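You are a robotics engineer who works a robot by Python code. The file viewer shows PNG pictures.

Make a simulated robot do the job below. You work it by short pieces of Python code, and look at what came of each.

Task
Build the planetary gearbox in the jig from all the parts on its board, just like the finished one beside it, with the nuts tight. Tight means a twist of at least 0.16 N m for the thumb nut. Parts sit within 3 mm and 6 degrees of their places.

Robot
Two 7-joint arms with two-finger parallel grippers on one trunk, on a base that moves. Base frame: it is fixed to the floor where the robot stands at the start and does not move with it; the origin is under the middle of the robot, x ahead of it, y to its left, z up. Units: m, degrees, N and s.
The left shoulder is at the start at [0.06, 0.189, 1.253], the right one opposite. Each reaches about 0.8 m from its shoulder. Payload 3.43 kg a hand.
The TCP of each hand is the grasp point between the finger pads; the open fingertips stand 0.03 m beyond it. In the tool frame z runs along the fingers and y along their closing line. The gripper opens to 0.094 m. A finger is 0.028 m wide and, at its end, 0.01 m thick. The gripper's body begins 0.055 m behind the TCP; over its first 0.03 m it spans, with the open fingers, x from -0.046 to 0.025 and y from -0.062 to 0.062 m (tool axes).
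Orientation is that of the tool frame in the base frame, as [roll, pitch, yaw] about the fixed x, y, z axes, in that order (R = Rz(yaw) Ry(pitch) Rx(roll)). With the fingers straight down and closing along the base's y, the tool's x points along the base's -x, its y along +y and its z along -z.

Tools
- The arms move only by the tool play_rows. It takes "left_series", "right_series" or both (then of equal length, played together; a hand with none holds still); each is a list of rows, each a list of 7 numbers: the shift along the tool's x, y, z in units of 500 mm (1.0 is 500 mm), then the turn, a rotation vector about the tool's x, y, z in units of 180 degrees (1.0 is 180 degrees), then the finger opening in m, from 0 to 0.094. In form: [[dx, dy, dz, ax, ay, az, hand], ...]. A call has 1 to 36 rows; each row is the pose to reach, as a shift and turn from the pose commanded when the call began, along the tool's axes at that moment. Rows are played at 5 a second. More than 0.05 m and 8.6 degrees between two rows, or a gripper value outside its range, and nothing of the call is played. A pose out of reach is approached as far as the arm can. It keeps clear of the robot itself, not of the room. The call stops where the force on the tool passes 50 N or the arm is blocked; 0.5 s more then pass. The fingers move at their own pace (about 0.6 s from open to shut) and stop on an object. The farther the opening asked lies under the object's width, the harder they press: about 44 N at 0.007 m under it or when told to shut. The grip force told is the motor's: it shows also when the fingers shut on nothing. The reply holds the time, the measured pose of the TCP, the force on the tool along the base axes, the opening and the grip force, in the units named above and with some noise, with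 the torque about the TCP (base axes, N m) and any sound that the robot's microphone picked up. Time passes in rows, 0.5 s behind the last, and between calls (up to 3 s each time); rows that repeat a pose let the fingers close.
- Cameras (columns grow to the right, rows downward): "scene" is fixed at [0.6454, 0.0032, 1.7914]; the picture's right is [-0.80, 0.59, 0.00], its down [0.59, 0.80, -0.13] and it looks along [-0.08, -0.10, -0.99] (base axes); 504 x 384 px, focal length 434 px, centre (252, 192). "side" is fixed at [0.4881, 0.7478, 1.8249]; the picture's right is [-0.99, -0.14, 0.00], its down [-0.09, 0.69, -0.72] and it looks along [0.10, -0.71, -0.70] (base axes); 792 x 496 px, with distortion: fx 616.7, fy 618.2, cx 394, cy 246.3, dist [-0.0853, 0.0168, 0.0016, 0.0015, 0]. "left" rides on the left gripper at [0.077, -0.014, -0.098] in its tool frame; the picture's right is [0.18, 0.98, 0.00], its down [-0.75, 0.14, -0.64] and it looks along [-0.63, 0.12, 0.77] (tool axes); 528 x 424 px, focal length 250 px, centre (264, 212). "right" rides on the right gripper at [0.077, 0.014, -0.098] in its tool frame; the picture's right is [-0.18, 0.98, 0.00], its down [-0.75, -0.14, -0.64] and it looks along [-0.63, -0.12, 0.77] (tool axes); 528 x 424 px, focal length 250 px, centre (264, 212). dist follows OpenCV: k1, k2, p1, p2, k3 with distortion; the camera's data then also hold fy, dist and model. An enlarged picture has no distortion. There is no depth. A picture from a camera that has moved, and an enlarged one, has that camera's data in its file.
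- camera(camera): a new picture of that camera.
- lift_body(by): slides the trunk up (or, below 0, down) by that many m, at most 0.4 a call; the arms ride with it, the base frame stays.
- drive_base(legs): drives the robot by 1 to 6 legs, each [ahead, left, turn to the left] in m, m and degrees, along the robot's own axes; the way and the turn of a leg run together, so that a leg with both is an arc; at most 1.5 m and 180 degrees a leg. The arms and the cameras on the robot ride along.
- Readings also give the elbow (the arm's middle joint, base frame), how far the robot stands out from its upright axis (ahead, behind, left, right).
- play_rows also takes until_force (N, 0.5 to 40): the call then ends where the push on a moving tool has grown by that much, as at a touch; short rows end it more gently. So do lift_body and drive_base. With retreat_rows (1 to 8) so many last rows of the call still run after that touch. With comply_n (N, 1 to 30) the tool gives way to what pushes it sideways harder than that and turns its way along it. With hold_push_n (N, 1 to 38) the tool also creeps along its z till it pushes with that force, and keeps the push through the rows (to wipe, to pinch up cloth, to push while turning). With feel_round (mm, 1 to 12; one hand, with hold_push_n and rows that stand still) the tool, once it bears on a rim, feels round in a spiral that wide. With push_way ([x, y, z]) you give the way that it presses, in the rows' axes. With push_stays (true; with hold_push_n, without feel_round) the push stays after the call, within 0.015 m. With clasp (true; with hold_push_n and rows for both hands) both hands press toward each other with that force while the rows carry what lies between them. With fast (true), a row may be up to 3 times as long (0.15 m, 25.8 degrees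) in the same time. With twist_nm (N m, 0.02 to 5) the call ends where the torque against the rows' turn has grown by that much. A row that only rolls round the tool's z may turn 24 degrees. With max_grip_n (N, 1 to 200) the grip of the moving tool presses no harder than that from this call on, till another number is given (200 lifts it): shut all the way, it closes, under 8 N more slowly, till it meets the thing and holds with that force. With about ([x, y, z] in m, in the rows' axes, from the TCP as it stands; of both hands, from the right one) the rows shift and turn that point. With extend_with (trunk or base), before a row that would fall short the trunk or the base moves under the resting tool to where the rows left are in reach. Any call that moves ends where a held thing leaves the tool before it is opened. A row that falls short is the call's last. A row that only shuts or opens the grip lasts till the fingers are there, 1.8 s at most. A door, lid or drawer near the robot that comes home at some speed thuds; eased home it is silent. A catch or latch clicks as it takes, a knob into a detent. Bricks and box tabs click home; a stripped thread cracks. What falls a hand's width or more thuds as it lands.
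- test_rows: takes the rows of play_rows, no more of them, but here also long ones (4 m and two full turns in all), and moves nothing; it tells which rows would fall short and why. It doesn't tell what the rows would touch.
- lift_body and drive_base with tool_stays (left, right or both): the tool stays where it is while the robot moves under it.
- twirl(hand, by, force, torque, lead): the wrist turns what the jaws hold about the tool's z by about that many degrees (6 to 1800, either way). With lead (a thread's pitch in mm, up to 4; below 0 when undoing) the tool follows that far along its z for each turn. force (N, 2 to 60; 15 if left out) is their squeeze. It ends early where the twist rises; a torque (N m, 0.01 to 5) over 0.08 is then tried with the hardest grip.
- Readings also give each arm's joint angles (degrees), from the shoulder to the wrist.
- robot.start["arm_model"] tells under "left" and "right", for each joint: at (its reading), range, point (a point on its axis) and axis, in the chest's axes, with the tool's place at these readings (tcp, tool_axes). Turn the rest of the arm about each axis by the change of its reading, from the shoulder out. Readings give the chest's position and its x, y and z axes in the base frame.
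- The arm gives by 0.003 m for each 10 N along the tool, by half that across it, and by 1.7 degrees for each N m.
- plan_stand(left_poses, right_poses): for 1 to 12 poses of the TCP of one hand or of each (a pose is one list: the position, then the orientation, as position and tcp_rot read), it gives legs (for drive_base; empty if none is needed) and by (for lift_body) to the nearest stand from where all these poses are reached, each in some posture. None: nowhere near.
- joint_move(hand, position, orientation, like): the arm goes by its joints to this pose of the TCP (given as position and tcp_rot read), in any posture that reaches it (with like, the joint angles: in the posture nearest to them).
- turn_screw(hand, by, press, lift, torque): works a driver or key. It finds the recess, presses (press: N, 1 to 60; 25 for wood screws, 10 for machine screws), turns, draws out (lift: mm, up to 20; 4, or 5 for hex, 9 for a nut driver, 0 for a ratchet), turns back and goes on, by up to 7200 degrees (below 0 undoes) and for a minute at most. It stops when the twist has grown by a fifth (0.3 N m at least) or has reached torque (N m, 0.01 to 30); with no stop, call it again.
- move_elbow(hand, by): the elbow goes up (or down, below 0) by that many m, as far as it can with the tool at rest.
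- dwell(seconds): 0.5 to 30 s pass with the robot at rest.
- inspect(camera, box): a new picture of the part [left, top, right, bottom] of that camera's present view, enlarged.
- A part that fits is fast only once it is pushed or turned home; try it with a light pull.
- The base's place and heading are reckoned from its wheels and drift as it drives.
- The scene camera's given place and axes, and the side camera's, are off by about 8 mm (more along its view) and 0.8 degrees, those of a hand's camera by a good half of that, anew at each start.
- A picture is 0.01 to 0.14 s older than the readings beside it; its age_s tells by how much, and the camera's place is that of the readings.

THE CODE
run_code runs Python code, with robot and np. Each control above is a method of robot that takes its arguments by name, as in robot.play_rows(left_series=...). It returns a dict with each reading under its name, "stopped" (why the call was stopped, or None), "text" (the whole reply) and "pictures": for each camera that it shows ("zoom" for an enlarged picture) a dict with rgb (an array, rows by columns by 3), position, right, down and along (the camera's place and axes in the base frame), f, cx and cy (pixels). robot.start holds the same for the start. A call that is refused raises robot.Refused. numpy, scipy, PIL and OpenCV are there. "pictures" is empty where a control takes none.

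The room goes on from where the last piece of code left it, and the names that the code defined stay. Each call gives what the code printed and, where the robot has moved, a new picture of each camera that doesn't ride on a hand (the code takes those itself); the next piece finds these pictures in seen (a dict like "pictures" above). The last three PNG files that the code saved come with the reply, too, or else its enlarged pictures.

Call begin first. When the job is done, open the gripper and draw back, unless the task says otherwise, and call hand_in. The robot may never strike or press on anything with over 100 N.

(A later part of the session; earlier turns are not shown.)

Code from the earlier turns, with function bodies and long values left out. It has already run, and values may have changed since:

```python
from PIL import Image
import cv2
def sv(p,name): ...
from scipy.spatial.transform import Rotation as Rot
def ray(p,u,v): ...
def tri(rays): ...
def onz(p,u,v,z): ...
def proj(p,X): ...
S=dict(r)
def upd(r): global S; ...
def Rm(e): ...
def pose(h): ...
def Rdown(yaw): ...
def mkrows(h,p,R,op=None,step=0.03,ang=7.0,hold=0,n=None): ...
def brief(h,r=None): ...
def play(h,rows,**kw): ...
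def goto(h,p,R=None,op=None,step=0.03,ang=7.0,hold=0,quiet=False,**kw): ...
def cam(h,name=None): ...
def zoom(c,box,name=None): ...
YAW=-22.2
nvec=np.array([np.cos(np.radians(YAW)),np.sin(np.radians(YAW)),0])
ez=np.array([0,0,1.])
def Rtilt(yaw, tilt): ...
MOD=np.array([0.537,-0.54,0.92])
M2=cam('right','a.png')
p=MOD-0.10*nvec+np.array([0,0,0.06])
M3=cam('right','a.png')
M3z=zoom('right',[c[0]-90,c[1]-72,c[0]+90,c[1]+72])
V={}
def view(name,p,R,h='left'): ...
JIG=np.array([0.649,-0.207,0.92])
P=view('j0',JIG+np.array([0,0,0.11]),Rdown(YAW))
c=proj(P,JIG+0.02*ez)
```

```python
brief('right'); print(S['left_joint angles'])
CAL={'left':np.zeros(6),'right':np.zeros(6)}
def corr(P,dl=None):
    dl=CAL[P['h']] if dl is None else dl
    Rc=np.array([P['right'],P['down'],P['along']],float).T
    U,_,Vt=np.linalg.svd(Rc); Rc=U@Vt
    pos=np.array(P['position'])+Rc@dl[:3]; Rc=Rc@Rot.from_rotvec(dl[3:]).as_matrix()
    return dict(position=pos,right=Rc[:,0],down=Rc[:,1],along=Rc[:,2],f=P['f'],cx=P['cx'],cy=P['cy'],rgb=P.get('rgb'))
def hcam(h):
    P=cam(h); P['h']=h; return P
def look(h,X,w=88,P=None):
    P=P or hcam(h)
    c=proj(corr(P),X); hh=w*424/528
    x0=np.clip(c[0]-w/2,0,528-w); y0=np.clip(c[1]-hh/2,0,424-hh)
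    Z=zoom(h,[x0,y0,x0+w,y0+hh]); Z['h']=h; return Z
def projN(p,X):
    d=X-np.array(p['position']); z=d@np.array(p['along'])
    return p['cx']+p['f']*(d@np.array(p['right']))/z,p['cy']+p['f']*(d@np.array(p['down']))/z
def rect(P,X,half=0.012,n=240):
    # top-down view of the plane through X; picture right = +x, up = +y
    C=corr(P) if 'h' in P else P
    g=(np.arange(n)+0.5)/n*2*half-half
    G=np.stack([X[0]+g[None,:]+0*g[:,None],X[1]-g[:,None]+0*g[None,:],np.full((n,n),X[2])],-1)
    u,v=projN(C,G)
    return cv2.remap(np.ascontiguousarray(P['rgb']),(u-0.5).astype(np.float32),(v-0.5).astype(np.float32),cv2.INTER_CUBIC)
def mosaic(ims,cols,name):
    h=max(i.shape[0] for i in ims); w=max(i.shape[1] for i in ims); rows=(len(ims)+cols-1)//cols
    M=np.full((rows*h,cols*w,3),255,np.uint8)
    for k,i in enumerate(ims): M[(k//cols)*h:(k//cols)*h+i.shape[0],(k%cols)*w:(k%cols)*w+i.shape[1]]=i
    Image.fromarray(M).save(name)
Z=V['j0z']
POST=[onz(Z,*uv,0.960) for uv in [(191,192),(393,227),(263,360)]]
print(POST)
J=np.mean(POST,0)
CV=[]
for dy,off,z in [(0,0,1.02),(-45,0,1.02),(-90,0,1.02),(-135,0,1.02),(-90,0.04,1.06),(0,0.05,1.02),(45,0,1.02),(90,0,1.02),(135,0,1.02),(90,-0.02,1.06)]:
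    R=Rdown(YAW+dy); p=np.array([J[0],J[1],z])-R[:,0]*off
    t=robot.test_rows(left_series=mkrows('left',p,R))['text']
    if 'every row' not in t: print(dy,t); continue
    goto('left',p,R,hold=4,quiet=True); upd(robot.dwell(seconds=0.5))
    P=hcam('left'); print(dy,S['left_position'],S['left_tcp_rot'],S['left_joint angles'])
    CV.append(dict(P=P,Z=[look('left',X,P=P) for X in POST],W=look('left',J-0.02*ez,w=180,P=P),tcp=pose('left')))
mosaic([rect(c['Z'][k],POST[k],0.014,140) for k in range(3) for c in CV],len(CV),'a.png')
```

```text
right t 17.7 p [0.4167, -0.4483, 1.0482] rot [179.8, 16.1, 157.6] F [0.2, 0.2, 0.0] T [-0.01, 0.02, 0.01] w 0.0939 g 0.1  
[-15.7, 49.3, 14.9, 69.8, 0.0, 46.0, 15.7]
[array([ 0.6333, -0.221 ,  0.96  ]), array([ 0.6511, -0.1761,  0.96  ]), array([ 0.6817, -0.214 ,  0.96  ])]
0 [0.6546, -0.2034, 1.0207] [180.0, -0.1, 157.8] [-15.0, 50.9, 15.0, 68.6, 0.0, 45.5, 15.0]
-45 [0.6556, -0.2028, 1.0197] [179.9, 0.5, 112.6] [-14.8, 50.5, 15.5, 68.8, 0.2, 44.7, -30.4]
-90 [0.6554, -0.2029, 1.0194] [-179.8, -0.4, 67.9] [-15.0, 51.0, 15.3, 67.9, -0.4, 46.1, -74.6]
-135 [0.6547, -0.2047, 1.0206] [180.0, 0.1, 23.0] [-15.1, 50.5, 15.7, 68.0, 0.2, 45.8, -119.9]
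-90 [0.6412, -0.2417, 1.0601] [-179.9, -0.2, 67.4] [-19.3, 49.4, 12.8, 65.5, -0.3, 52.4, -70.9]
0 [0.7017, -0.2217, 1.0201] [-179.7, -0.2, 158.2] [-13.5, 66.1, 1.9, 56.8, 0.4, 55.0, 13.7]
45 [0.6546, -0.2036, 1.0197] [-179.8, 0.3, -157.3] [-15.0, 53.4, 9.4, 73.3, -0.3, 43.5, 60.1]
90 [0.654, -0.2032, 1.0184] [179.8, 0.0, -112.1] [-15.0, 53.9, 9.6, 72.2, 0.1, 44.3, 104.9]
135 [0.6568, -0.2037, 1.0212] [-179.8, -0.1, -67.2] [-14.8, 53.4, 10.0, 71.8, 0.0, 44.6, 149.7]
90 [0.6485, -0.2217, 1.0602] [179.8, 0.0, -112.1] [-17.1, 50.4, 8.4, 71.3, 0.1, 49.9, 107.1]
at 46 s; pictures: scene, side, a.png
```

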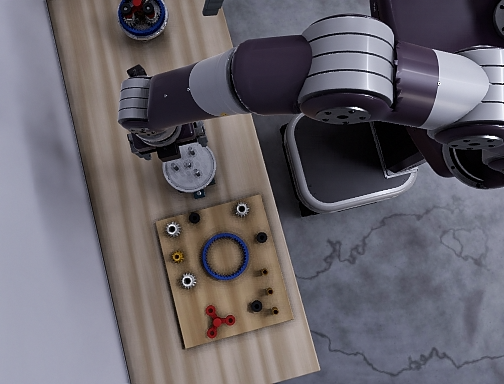

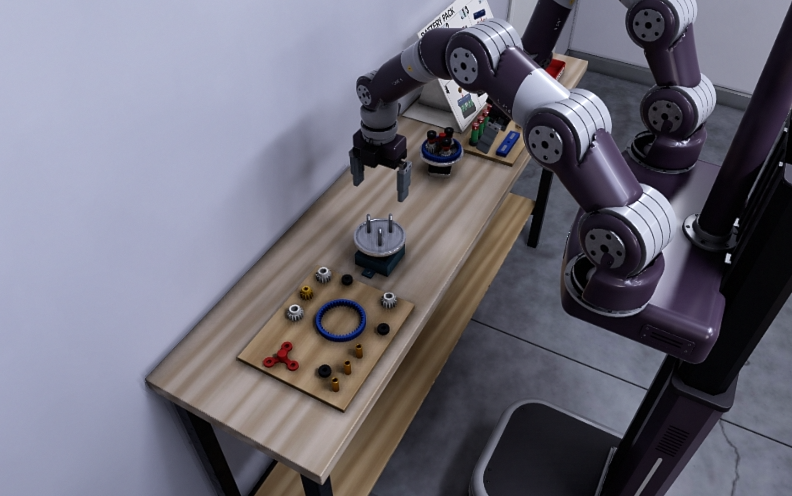

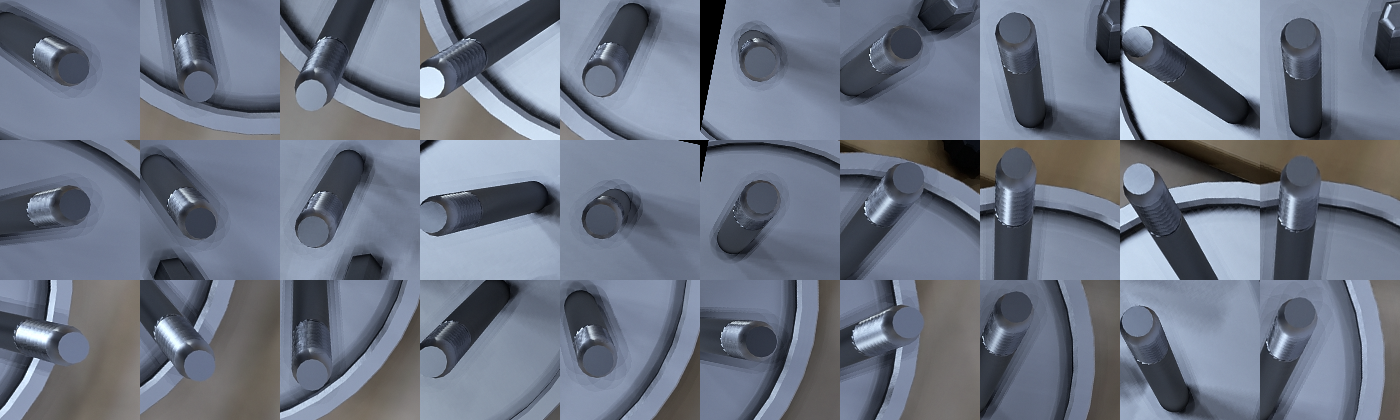

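```python
from scipy.optimize import least_squares
from scipy import ndimage as ndi
g0=[[(74,66),(59,86),(31,95),(11,82),(41,80),(60,62),(62,45),(37,27),(18,41),(39,33)],
[(73,65),(60,83),(34,92),(14,77),(40,78),(58,55),(66,38),(39,24),(18,39),(40,30)],
[(73,67),(59,85),(32,95),(12,82),(38,79),(60,62),(68,44),(41,27),(18,41),(39,32)]]
def circfit(P,X,r,search=0.001,dr=0.0003,sign=0,arc=None):
    half=r+search+dr+0.002; res=max(0.00005,r/150); n=int(2*half/res); res=2*half/n
    im=rect(P,X,half,n).astype(np.float32); im=cv2.GaussianBlur(im,(0,0),max(1.0,0.00008/res))
    gx=np.gradient(im,axis=1); gy=np.gradient(im,axis=0)
    th=np.linspace(0,2*np.pi,120,endpoint=False) if arc is None else np.radians(np.linspace(arc[0],arc[1],120))
    cs,sn=np.cos(th),-np.sin(th)
    def score(q):
        u=(n/2-0.5+q[0]/res+q[2]/res*cs); v=(n/2-0.5-q[1]/res+q[2]/res*sn)
        u=u.astype(np.float32)[None];v=v.astype(np.float32)[None]
        a=cv2.remap(gx,u,v,cv2.INTER_LINEAR)[0]*cs[:,None]+cv2.remap(gy,u,v,cv2.INTER_LINEAR)[0]*sn[:,None]
        m=np.linalg.norm(a,axis=1) if sign==0 else np.maximum(0,sign*a.sum(1))
        return np.mean(np.sqrt(m+1e-3))
    best=max(((score((a,b,c)),a,b,c) for a in np.linspace(-search,search,17) for b in np.linspace(-search,search,17) for c in (np.linspace(r-dr,r+dr,5) if dr>0 else [r])))
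    from scipy.optimize import minimize
    q0=np.array(best[1:])*1e3
    if dr>0:
        o=minimize(lambda q:-score(q*1e-3),q0,method='Nelder-Mead',options=dict(initial_simplex=np.vstack([q0,q0+0.08*np.eye(3)]),xatol=0.005)); q=o.x*1e-3
    else:
        o=minimize(lambda q:-score([q[0]*1e-3,q[1]*1e-3,r]),q0[:2],method='Nelder-Mead',options=dict(initial_simplex=np.vstack([q0[:2],q0[:2]+0.08*np.eye(2)]),xatol=0.005)); q=np.r_[o.x*1e-3,r]
    return np.array([X[0]+q[0],X[1]+q[1],X[2]]),q[2],-o.fun
obs=[]
for k in range(3):
    for i,c in enumerate(CV):
        X=POST[k]+np.array([(g0[k][i][0]-70)*2e-4,-(g0[k][i][1]-70)*2e-4,0])
        obs.append((k,c['Z'][k],proj(corr(c['Z'][k]),X),i))
def BA(obs,X0,dl0,prior=True):
    def f(q):
        dl=q[:6]; X=q[6:].reshape(-1,3); out=[]
        for k,Z,uv,*_ in obs:
            C=corr(Z,dl); d=np.linalg.norm(X[k]-C['position'])
            out+=list((proj(C,X[k])-uv)/C['f']*d*1e3/0.1)
        out+=list(dl[:3]/0.004)+list(dl[3:]/0.008)
        return np.array(out)
    o=least_squares(f,np.r_[dl0,np.ravel(X0)],x_scale=1e-3,loss='soft_l1')
    res=f(o.x)[:-6].reshape(-1,2)*0.1
    cov=np.linalg.inv(o.jac.T@o.jac)
    return o.x[:6],o.x[6:].reshape(-1,3),res,np.sqrt(np.diag(cov))
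dl,X,res,sd=BA(obs,POST,np.zeros(6)); print(dl,X,np.sqrt((res**2).mean()))
CAL['left']=dl; POST=list(X)
obs=[];ims=[]
for k in range(3):
    for i,c in enumerate(CV):
        Xc,rr,sc=circfit(c['Z'][k],POST[k],0.0029,0.0007,0.0002)
        obs.append((k,c['Z'][k],proj(corr(c['Z'][k]),Xc),i))
        im=rect(c['Z'][k],Xc,0.007,140).copy(); cv2.circle(im,(69*16+8,69*16+8),int(rr/1e-4*16),(255,0,0),1,cv2.LINE_AA,4); ims.append(im)
mosaic(ims,10,'a.png')
dl,X,res,sd=BA(obs,POST,dl); print(dl,X,np.sqrt((res**2).mean()),sd*1e3); print(res.reshape(3,10,2).mean(0))
CAL['left']=dl; POST=list(X); J=np.mean(POST,0); print(J,[np.linalg.norm(p-J) for p in POST])
```

```text
[ 0.0003 -0.0031 -0.0027 -0.013  -0.006  -0.0014] [[ 0.6282 -0.2186  0.9694]
 [ 0.6453 -0.1752  0.9696]
 [ 0.6744 -0.2119  0.9695]] 0.416097422433051
[ 0.0005  0.0027 -0.0114 -0.0159 -0.005  -0.0057] [[ 0.6281 -0.219   0.979 ]
 [ 0.6454 -0.1752  0.9793]
 [ 0.6745 -0.2119  0.979 ]] 0.46705800847609846 [0.3807 4.0358 4.7947 1.2236 1.8503 2.2285 0.0753 0.0829 6.2584 0.109
 0.0779 6.2532 0.0663 0.0712 6.2668]
[[ 0.2109 -0.5262]
 [-0.5149  0.5012]
 [ 0.2793 -0.0697]
 [ 0.3356 -0.1211]
 [-0.0136  0.0819]
 [-0.0593 -0.0392]
 [ 0.3811 -0.2113]
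 [-1.3155 -0.0083]
 [-0.5052  0.9036]
 [-0.0416  0.0366]]
[ 0.6493 -0.202   0.9791] [np.float64(0.027149377963680377), np.float64(0.02710840835688979), np.float64(0.027039835923206874)]
at 46 s; pictures: a.png
```

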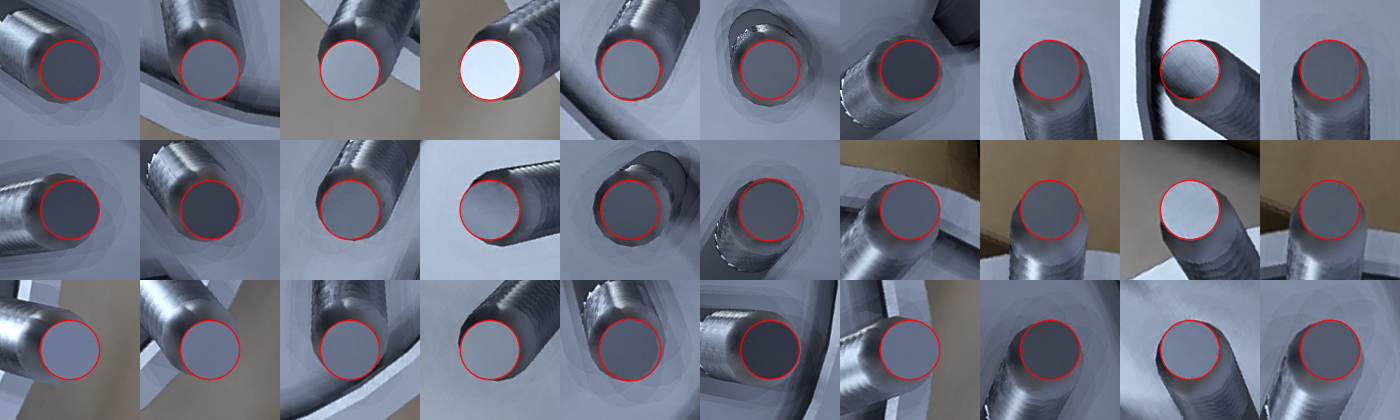

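```python
def BA2(obs,X0,dl0,nv,sp=0.0005,sr=0.001):
    # per-view pose error allowed
    nX=len(X0)
    def f(q):
        dl=q[:6]; X=q[6:6+3*nX].reshape(-1,3); E=q[6+3*nX:].reshape(-1,6); out=[]
        for k,Z,uv,i in obs:
            C=corr(Z,dl+E[i]); d=np.linalg.norm(X[k]-C['position'])
            out+=list((proj(C,X[k])-uv)/C['f']*d*1e3/0.07)
        out+=list(dl[:3]/0.003)+list(dl[3:]/0.006)+list((E[:,:3]/sp).ravel())+list((E[:,3:]/sr).ravel())
        return np.array(out)
    o=least_squares(f,np.r_[dl0,np.ravel(X0),np.zeros(6*nv)],x_scale=1e-3,loss='soft_l1',f_scale=2.0,max_nfev=25)
    res=f(o.x)[:2*len(obs)].reshape(-1,2)*0.07
    cov=np.linalg.inv(o.jac.T@o.jac)
    return o.x[:6],o.x[6:6+3*nX].reshape(-1,3),o.x[6+3*nX:].reshape(-1,6),res,np.sqrt(np.diag(cov))
obsJ=obs
dl,X,E,res,sd=BA2(obs,POST,np.zeros(6),10); print(dl,X,np.sqrt((res**2).mean()),sd[:9]*1e3)
CAL['left']=dl; POST=list(X); J=np.mean(POST,0); print(J,[np.linalg.norm(p-J) for p in POST])
PT={'pl1':(0.7574,-0.1292,0.876),'pl2':(0.6121,-0.079,0.876),'pl3':(0.7939,-0.0235,0.876),'sun':(0.7827,-0.0768,0.876),'nut1':(0.7068,-0.123,0.868),'nut2':(0.6136,-0.0047,0.868),'nut3':(0.7082,0.1042,0.868),'sl1':(0.6512,0.0577,0.88),'sl2':(0.667,0.0956,0.88),'sl3':(0.6821,0.1345,0.88),'car':(0.7953,0.0821,0.868),'ring':(0.6996,-0.0167,0.865)}
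PT={k:np.array(v)+np.array([0,0.004,0.003]) for k,v in PT.items()}
BV=[]
def bview(p,dy):
    R=Rdown(YAW+dy)
    goto('left',p,R,hold=4,quiet=True); upd(robot.dwell(seconds=0.5))
    P=hcam('left'); print(dy,S['left_position'],S['left_tcp_rot'])
    Zs={}
    for k,X in list(PT.items())+[('p%d'%i,POST[i]) for i in range(3)]:
        u,v=proj(corr(P),X)
        if 15<u<513 and 15<v<240 and (X-P['position'])@P['along']>0.05: Zs[k]=look('left',X,w=88 if k!='ring' else 200,P=P)
    BV.append(dict(P=P,Z=Zs))
bview((0.70,-0.02,1.03),90)
bview((0.72,0.03,1.0),45)
bview((0.76,-0.04,1.0),0)
bview((0.72,0.06,0.99),0)
bview((0.72,0.0,1.0),-45)
bview((0.72,-0.05,1.02),-90)
bview((0.70,0.0,1.0),-135)
mosaic([b['P']['rgb'][:260] for b in BV],3,'a.png')
```

```text
[-0.0005 -0.0022 -0.0021 -0.0032 -0.001  -0.001 ] [[ 0.6281 -0.219   0.9678]
 [ 0.6454 -0.1754  0.9679]
 [ 0.6745 -0.2121  0.9678]] 0.024673956355061328 [0.517  2.157  2.5473 1.7468 3.5564 4.0489 0.297  0.2483 3.4759]
[ 0.6493 -0.2022  0.9679] [np.float64(0.027056781877665994), np.float64(0.027060001332524907), np.float64(0.027055112486467497)]
90 [0.6974, -0.0205, 1.0295] [179.8, -0.1, -112.1]
45 [0.723, 0.0316, 1.0001] [-179.8, 0.2, -157.3]
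0 [0.7588, -0.0423, 1.0007] [-179.8, 0.1, 157.8]
0 [0.7241, 0.059, 0.9932] [179.7, 0.0, 157.8]
-45 [0.7178, 0.0026, 0.9965] [-180.0, -0.1, 112.5]
-90 [0.721, -0.0526, 1.0191] [179.8, 0.3, 67.8]
-135 [0.6988, 0.0033, 1.0013] [-179.7, 0.2, 22.7]
at 66 s; pictures: scene, side, a.png
```

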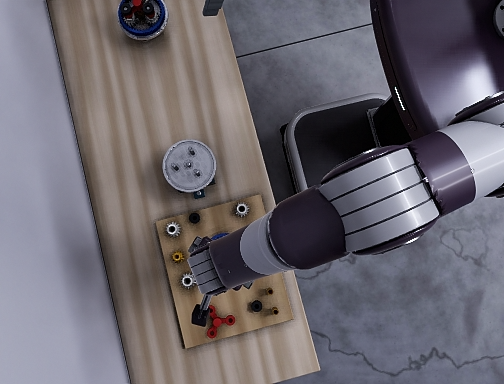

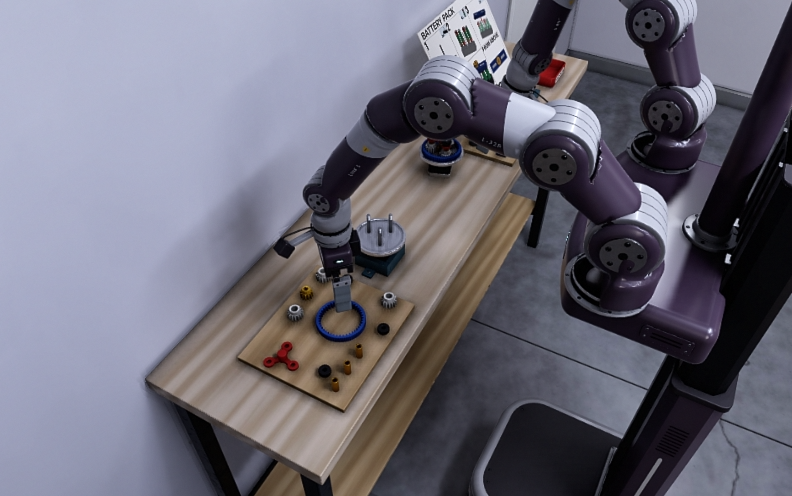

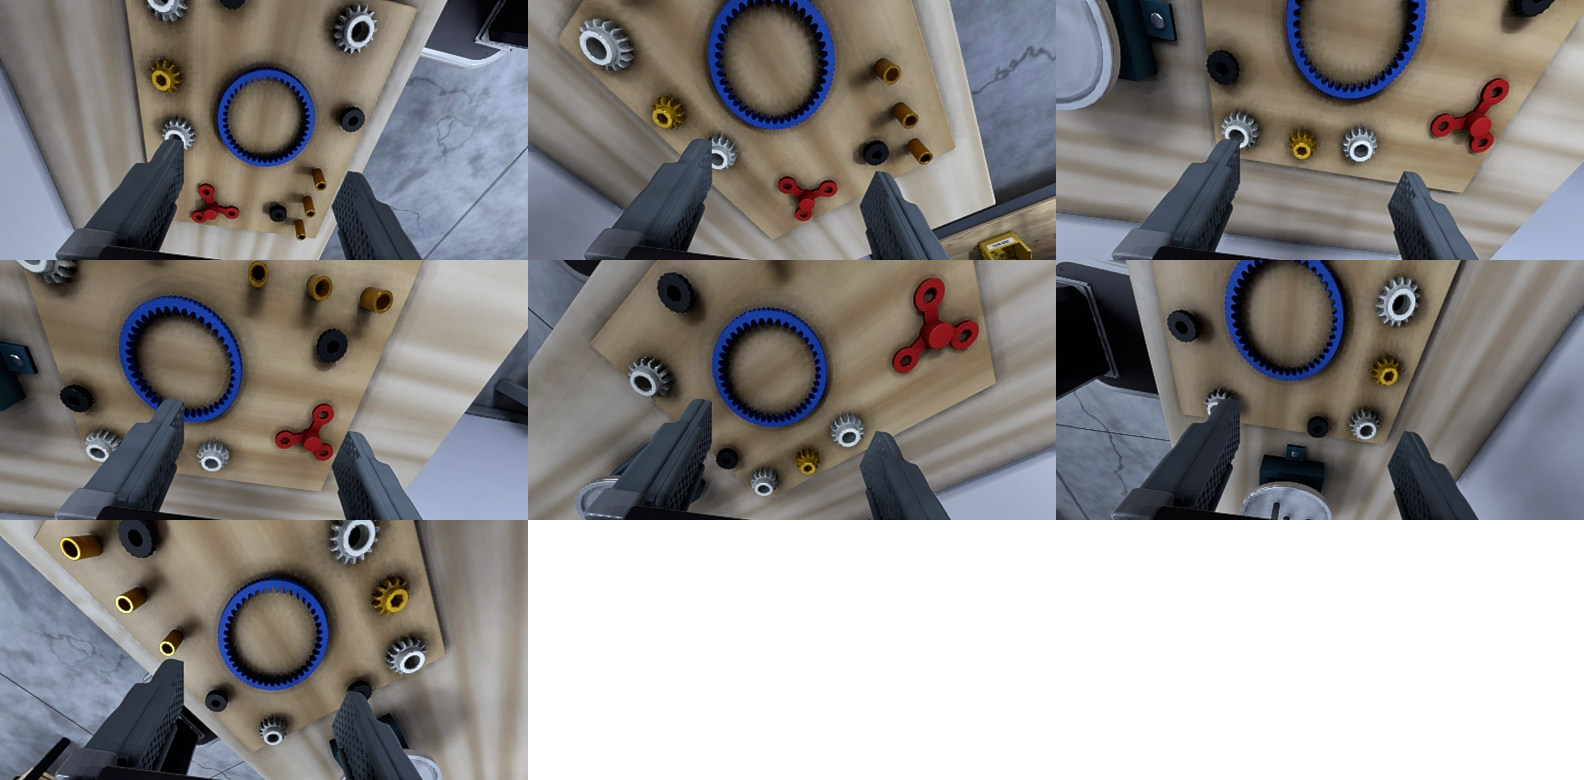

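```python
keys=[k for k in PT if k!='ring']
ims=[]
for i,b in enumerate(BV):
    for k in keys:
        ims.append(rect(b['Z'][k],PT[k],0.02,130) if k in b['Z'] else np.zeros((130,130,3),np.uint8))
mosaic(ims,len(keys),'a.png'); print(keys)
```

```text
['pl1', 'pl2', 'pl3', 'sun', 'nut1', 'nut2', 'nut3', 'sl1', 'sl2', 'sl3', 'car']
at 66 s; pictures: a.png
```

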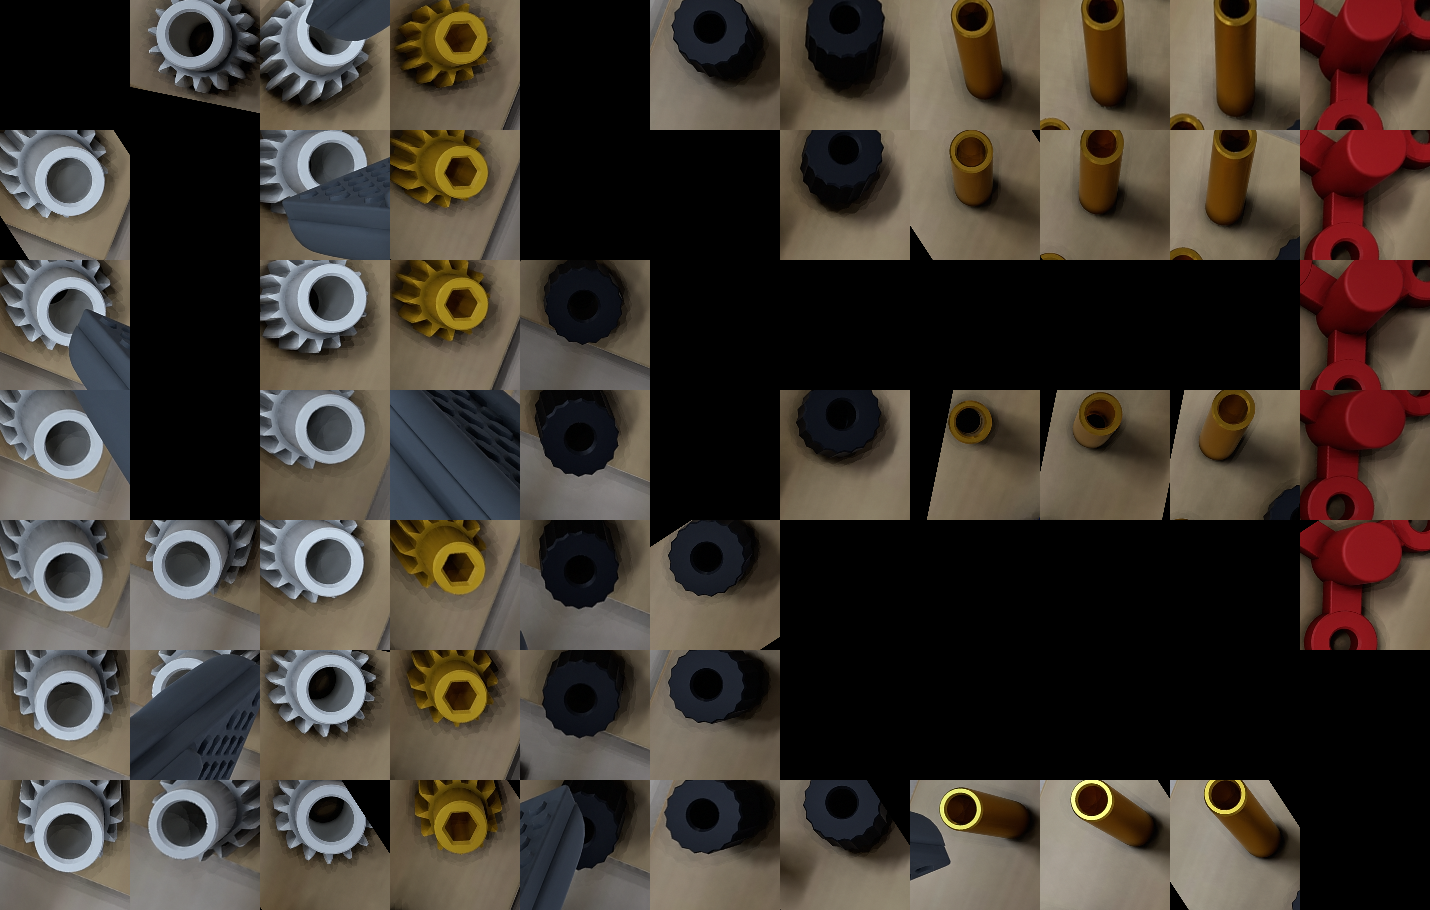

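```python
cl={'pl1':{1:(70,180),3:(68,443),4:(68,576),5:(69,705),6:(68,837)},
'pl2':{0:(190,35),4:(187,565),6:(183,823)},
'pl3':{2:(332,298),3:(330,428),4:(329,561),5:(331,690),6:(331,817)},
'sun':{0:(461,37),1:(463,172),2:(462,303),4:(459,569),5:(461,697),6:(460,828)},
'nut1':{2:(582,305),3:(580,437),4:(580,569),5:(581,699)},
'nut2':{0:(710,26),4:(710,558),5:(706,684),6:(702,814)},
'nut3':{0:(843,21),1:(843,149),3:(843,414),6:(842,803)},
'sl1':{0:(973,14),1:(971,152),3:(970,422),6:(961,808)},
'sl2':{0:(1103,10),1:(1102,145),3:(1100,413),6:(1091,800)},
'sl3':{0:(1236,6),1:(1236,140),3:(1233,409),6:(1225,795)},
'car':{0:(1373,11),1:(1378,147),2:(1373,282),3:(1376,419),4:(1372,554)}}
RAD={'pl':0.0105,'su':0.0077,'nu':0.0115,'sl':0.0062,'ca':0.0085}
ob=[]
for j,k in enumerate(keys):
    for i,(u,v) in cl[k].items():
        X=PT[k]+np.array([(u-130*j-65),-(v-130*i-65),0])*0.04/130
        ob.append((j,BV[i]['Z'][k],proj(corr(BV[i]['Z'][k]),X),i))
for j,k in enumerate(keys):
    X,e=tri([ray(corr(o[1]),*o[2]) for o in ob if o[0]==j]); PT[k]=X; print(k,X,np.round(np.array(e)*1e3,2))
ob2=[];ims=[];RR={}
for j,k in enumerate(keys):
    for o in ob:
        if o[0]!=j: continue
        X0=onz(corr(o[1]),*o[2],PT[k][2])
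        Xc,rr,sc=circfit(o[1],X0,RAD[k[:2]],0.0006,0.0004); RR.setdefault(k,[]).append(rr*1e3)
        ob2.append((j+3,o[1],proj(corr(o[1]),Xc),o[3]+10))
        im=rect(o[1],Xc,0.014,140).copy(); cv2.circle(im,(69*16+8,69*16+8),int(rr/2e-4*16),(0,255,0),1,cv2.LINE_AA,4); ims.append(im)
mosaic(ims,10,'a.png'); print({k:np.round(v,2) for k,v in RR.items()})
dl,X,E,res,sd=BA2(obsJ+ob2,POST+[PT[k] for k in keys],CAL['left'],17); print(dl,np.sqrt((res**2).mean()),sd[:9]*1e3); print(X); print(E*1e3)
```

```text
pl1 [ 0.7582 -0.121   0.8802] [0.93 0.57 0.51 0.44 0.68]
pl2 [ 0.6112 -0.0662  0.8829] [0.45 0.42 0.06]
pl3 [ 0.7957 -0.0115  0.8789] [0.47 0.25 0.82 0.35 0.56]
sun [ 0.7832 -0.0653  0.8827] [0.62 0.48 0.09 1.12 0.73 0.82]
nut1 [ 0.7054 -0.1132  0.8717] [0.66 0.39 0.41 0.51]
nut2 [0.6134 0.0093 0.8761] [0.19 0.26 0.07 0.49]
nut3 [0.7074 0.1209 0.8722] [0.19 0.65 0.35 0.25]
sl1 [0.6504 0.0723 0.8895] [1.12 0.27 0.97 0.13]
sl2 [0.6657 0.1117 0.8886] [1.04 0.08 0.85 0.31]
sl3 [0.6815 0.151  0.8884] [0.93 0.28 1.02 0.3 ]
car [0.7935 0.0957 0.8792] [0.61 1.01 0.86 0.9  1.13]
{'pl1': array([10.64, 10.62, 10.6 , 10.66, 10.69]), 'pl2': array([10.46, 10.44, 10.58]), 'pl3': array([10.62, 10.69, 10.65, 10.69, 10.74]), 'sun': array([7.98, 8.  , 7.95, 7.96, 8.02, 8.05]), 'nut1': array([11.53, 11.66, 11.63, 11.61]), 'nut2': array([11.2 , 11.87, 11.25, 11.27]), 'nut3': array([11.62, 11.58, 11.52, 11.4 ]), 'sl1': array([6.5 , 6.52, 6.5 , 6.11]), 'sl2': array([6.53, 6.56, 6.53, 6.14]), 'sl3': array([6.53, 6.56, 6.54, 6.11]), 'car': array([8.67, 8.89, 8.7 , 8.86, 8.83])}
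[-0.0009 -0.0022 -0.0019 -0.0017  0.0027 -0.0048] 0.04161168101387737 [0.3434 2.1088 2.4887 0.5826 2.6808 3.1389 0.2383 0.2273 3.3628]
[[ 0.6282 -0.2191  0.9675]
 [ 0.6452 -0.1754  0.9675]
 [ 0.6745 -0.212   0.9675]
 [ 0.7587 -0.1198  0.881 ]
 [ 0.611  -0.0673  0.8812]
 [ 0.7948 -0.0104  0.881 ]
 [ 0.7839 -0.0652  0.881 ]
 [ 0.7061 -0.1123  0.8728]
 [ 0.612   0.0087  0.8732]
 [ 0.7069  0.1199  0.8731]
 [ 0.6501  0.0714  0.8891]
 [ 0.6655  0.1107  0.889 ]
 [ 0.6808  0.1501  0.8889]
 [ 0.7937  0.0969  0.878 ]]
[[ 0.1721 -0.415  -0.8209  0.2446 -0.0317  0.3872]
 [-0.3877  0.385  -0.4066 -0.2487 -0.4955  0.245 ]
 [ 0.4211  0.058  -0.271  -0.1019  0.2655 -0.0076]
 [ 0.4742 -0.2445  0.7756  0.2423  0.3866 -0.0564]
 [ 0.0468  0.4808  0.1526 -0.422   0.2515 -0.485 ]
 [ 0.1387 -0.3045  0.0357 -0.0508  0.4617 -0.6947]
 [ 0.3823 -0.5356  0.3007  0.3542  0.1145  0.1389]
 [-1.0838 -0.2666 -0.0412  0.1305 -0.6235  0.1578]
 [-0.2453  0.6487 -0.1993 -0.5089 -0.2925  0.0783]
 [-0.237   0.2521  0.4519 -0.282  -0.2378  0.1349]
 [ 0.1999 -0.1638 -1.1799 -0.0139 -0.0181 -0.0877]
 [-0.4251 -0.3462  0.5173 -0.0686 -0.069  -1.2269]
 [ 0.4341  0.3205 -1.1976 -0.0121  0.2376  0.9104]
 [ 0.1703  0.6919  0.5504  0.2062 -1.2581 -0.2515]
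 [ 0.1484  0.4298 -0.8877  1.0894  2.25   -0.0473]
 [-0.2809 -0.4948  0.3695 -0.0204 -0.1272  0.0287]
 [-0.2412 -0.4253  1.7286 -0.4846 -0.2039  0.5253]]
at 66 s; pictures: a.png
```

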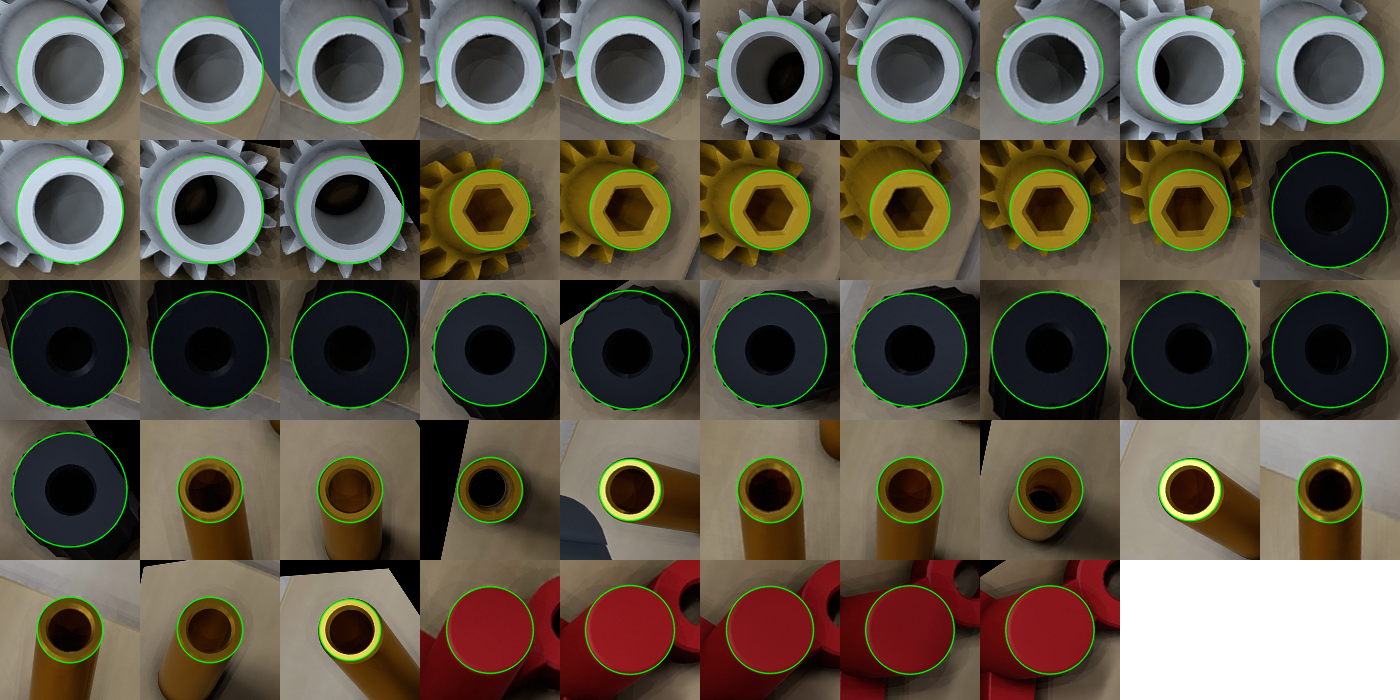

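```python
CAL['left']=dl; POST=list(X[:3]); J=np.mean(POST,0)
for j,k in enumerate(keys): PT[k]=X[3+j]
EV=E.copy()
def cv_(P,i):  # picture with the per-view correction
    return corr(P,CAL['left']+EV[i])
ims=[]
for z in (0.912,0.935):
    for i in (0,2,5,7):
        im=rect(cv_(CV[i]['W'],i),np.array([J[0],J[1],z]),0.06 if z<0.92 else 0.03,400).copy()
        cv2.drawMarker(im,(200,200),(255,0,0),cv2.MARKER_CROSS,8,1)
        ims.append(im)
mosaic(ims,4,'a.png')
ims=[]
for i in (0,4,6):
    im=rect(cv_(BV[i]['Z']['ring'],10+i),np.array([0.699,-0.004,0.867]),0.06,500).copy(); ims.append(im)
mosaic(ims,3,'b.png')
```

```text
at 66 s; pictures: a.png, b.png
```

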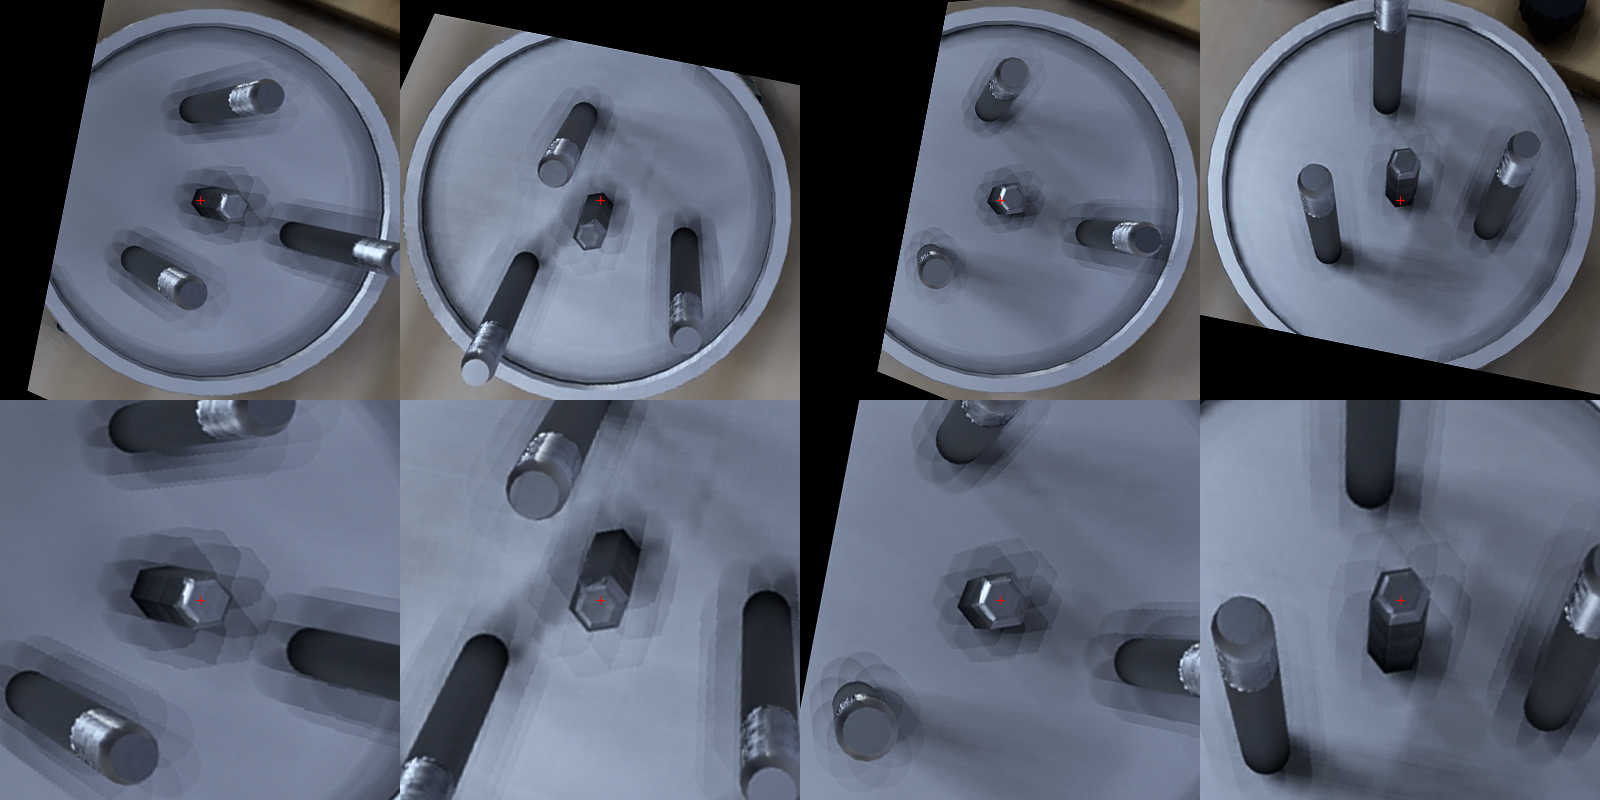

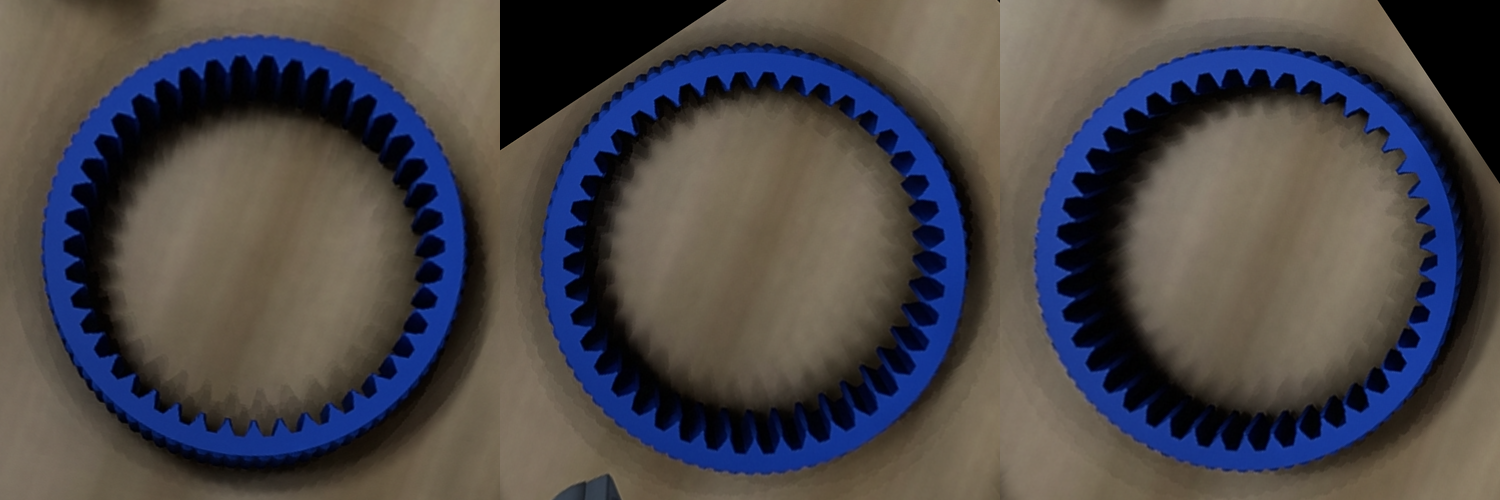

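```python
def sweep(views,X,half,zs,mask=None,n=200):
    out=[]
    for z in zs:
        ims=[]
        for C in views:
            im=rect(C,np.array([X[0],X[1],z]),half,n).astype(np.float32).mean(2)
            g=np.hypot(cv2.Sobel(cv2.GaussianBlur(im,(0,0),1),cv2.CV_32F,1,0),cv2.Sobel(cv2.GaussianBlur(im,(0,0),1),cv2.CV_32F,0,1)); g=np.sqrt(g)
            if mask is not None:
                yy,xx=np.mgrid[:n,:n]; rr=np.hypot(xx-n/2+.5,yy-n/2+.5)*2*half/n; g=g[(rr>mask[0])&(rr<mask[1])]
            g=g.ravel(); g=(g-g.mean())/g.std(); ims.append(g)
        A=np.array(ims); Cc=A@A.T/A.shape[1]; out.append((Cc.sum()-len(A))/(len(A)**2-len(A)))
    out=np.array(out); pk=[i for i in range(1,len(zs)-1) if out[i]>out[i-1] and out[i]>out[i+1]]
    pk.sort(key=lambda i:-out[i]); return [(round(zs[i],4),round(float(out[i]),2)) for i in pk[:4]]
JV=[cv_(CV[i]['W'],i) for i in range(10)]
print('hex',sweep(JV,J,0.006,np.arange(0.91,0.945,0.0002),(0,0.005),100))
print('postbase',sweep(JV,POST[2],0.006,np.arange(0.905,0.93,0.0002),(0.003,0.005),100))
print('rim',sweep([JV[i] for i in (4,5,9,7)],J,0.06,np.arange(0.905,0.93,0.0002),(0.05,0.059),500))
RV=[cv_(BV[i]['Z']['ring'],10+i) for i in (0,4,6)]
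print('ring',sweep(RV,(0.700,-0.004),0.055,np.arange(0.85,0.88,0.0002),(0.039,0.052),500))
for k in ('pl3','sun'):
    vs=[cv_(BV[i]['Z'][k],10+i) for i in cl[k]]
    print(k,sweep(vs,PT[k],0.019,np.arange(0.85,0.885,0.0002),(0.012,0.018) if k!='sun' else (0.009,0.015),200))
vs=[cv_(BV[i]['Z']['car'],10+i) for i in cl['car']]
print('car',sweep(vs,PT['car'],0.035,np.arange(0.85,0.885,0.0002),(0.012,0.033),300))
vs=[cv_(BV[i]['Z']['sl2'],10+i) for i in cl['sl2']]
print('sl',sweep(vs,PT['sl2'],0.009,np.arange(0.845,0.87,0.0002),(0.005,0.008),100))
vs=[cv_(BV[i]['P'],10+i) for i in (0,1,3,4,6)]
ims=[rect(v,np.array([0.725,0.01,0.855]),0.18,450) for v in vs]
mosaic(ims,3,'a.png')
```

```text
hex [(np.float64(0.9364), 0.53), (np.float64(0.918), 0.27), (np.float64(0.931), 0.08), (np.float64(0.9442), 0.02)]
postbase [(np.float64(0.9178), 0.33), (np.float64(0.9236), 0.1), (np.float64(0.9232), 0.1), (np.float64(0.9224), 0.1)]
rim [(np.float64(0.92), 0.41), (np.float64(0.9296), 0.07), (np.float64(0.906), -0.01), (np.float64(0.909), -0.03)]
ring [(np.float64(0.8724), 0.75), (np.float64(0.856), 0.05)]
pl3 [(np.float64(0.8722), 0.35), (np.float64(0.8828), 0.27), (np.float64(0.8838), 0.26), (np.float64(0.8834), 0.26)]
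sun [(np.float64(0.8724), 0.32), (np.float64(0.8788), 0.11), (np.float64(0.8838), 0.09), (np.float64(0.857), 0.03)]
car [(np.float64(0.8638), 0.47), (np.float64(0.8842), 0.1)]
sl [(np.float64(0.859), 0.33), (np.float64(0.8624), 0.22), (np.float64(0.869), 0.09)]
at 66 s; pictures: a.png
```

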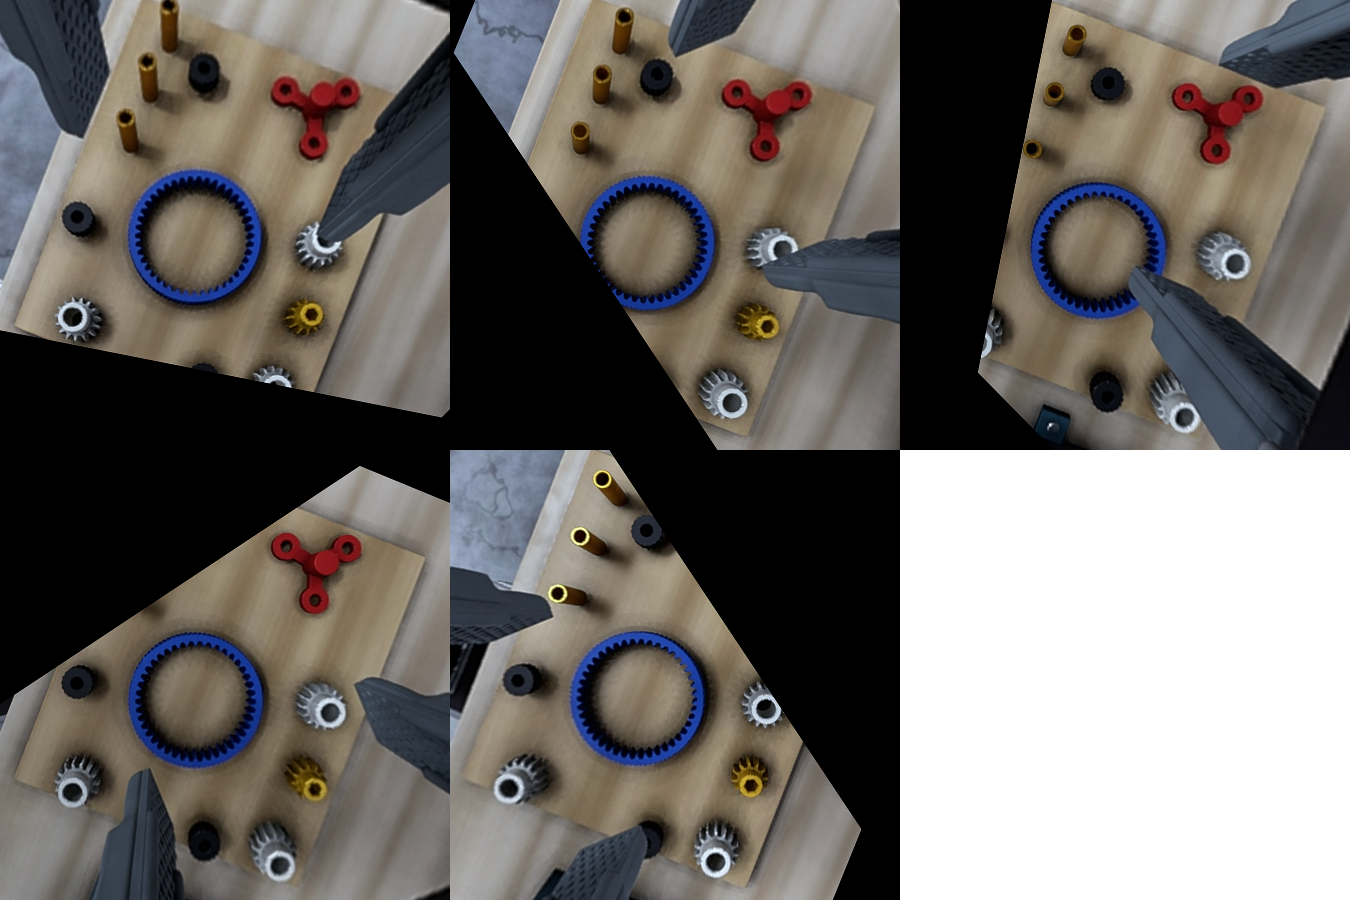

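```python
SC=robot.start['pictures']['side']
ims=[]
for yaw in (-90+8,8):
    goto('left',(0.62,0.05,1.03),Rdown(yaw),op=0.02,hold=3)
    c=proj(SC,pose('left')[0]); print(c)
    Z=zoom('side',[c[0]-66,c[1]-45,c[0]+66,c[1]+38]); ims.append(Z['rgb']); print(Z['f'],np.linalg.norm(Z['position']-pose('left')[0]),proj(Z,pose('left')[0]))
mosaic(ims,2,'a.png')
P=hcam('left'); Z=zoom('left',[176,100,352,241],'b.png')
```

```text
left t 68.7 p [0.6199, 0.0471, 1.0302] rot [179.5, 0.0, 98.1] F [-0.3, 0.8, 0.3] T [0.01, 0.01, 0.0] w 0.0203 g 0.1  
[373.5203 289.6393]
3690.5 1.067660910589125 [393.9438 267.1248]
left t 72.0 p [0.6193, 0.0512, 1.0302] rot [-179.9, -0.2, -171.7] F [0.0, 0.6, 0.1] T [0.01, 0.01, -0.02] w 0.0203 g 0.1  
[373.4845 291.4409]
3688.1 1.0649005070897468 [399.6097 271.8047]
at 72 s; pictures: scene, side, a.png, b.png
```

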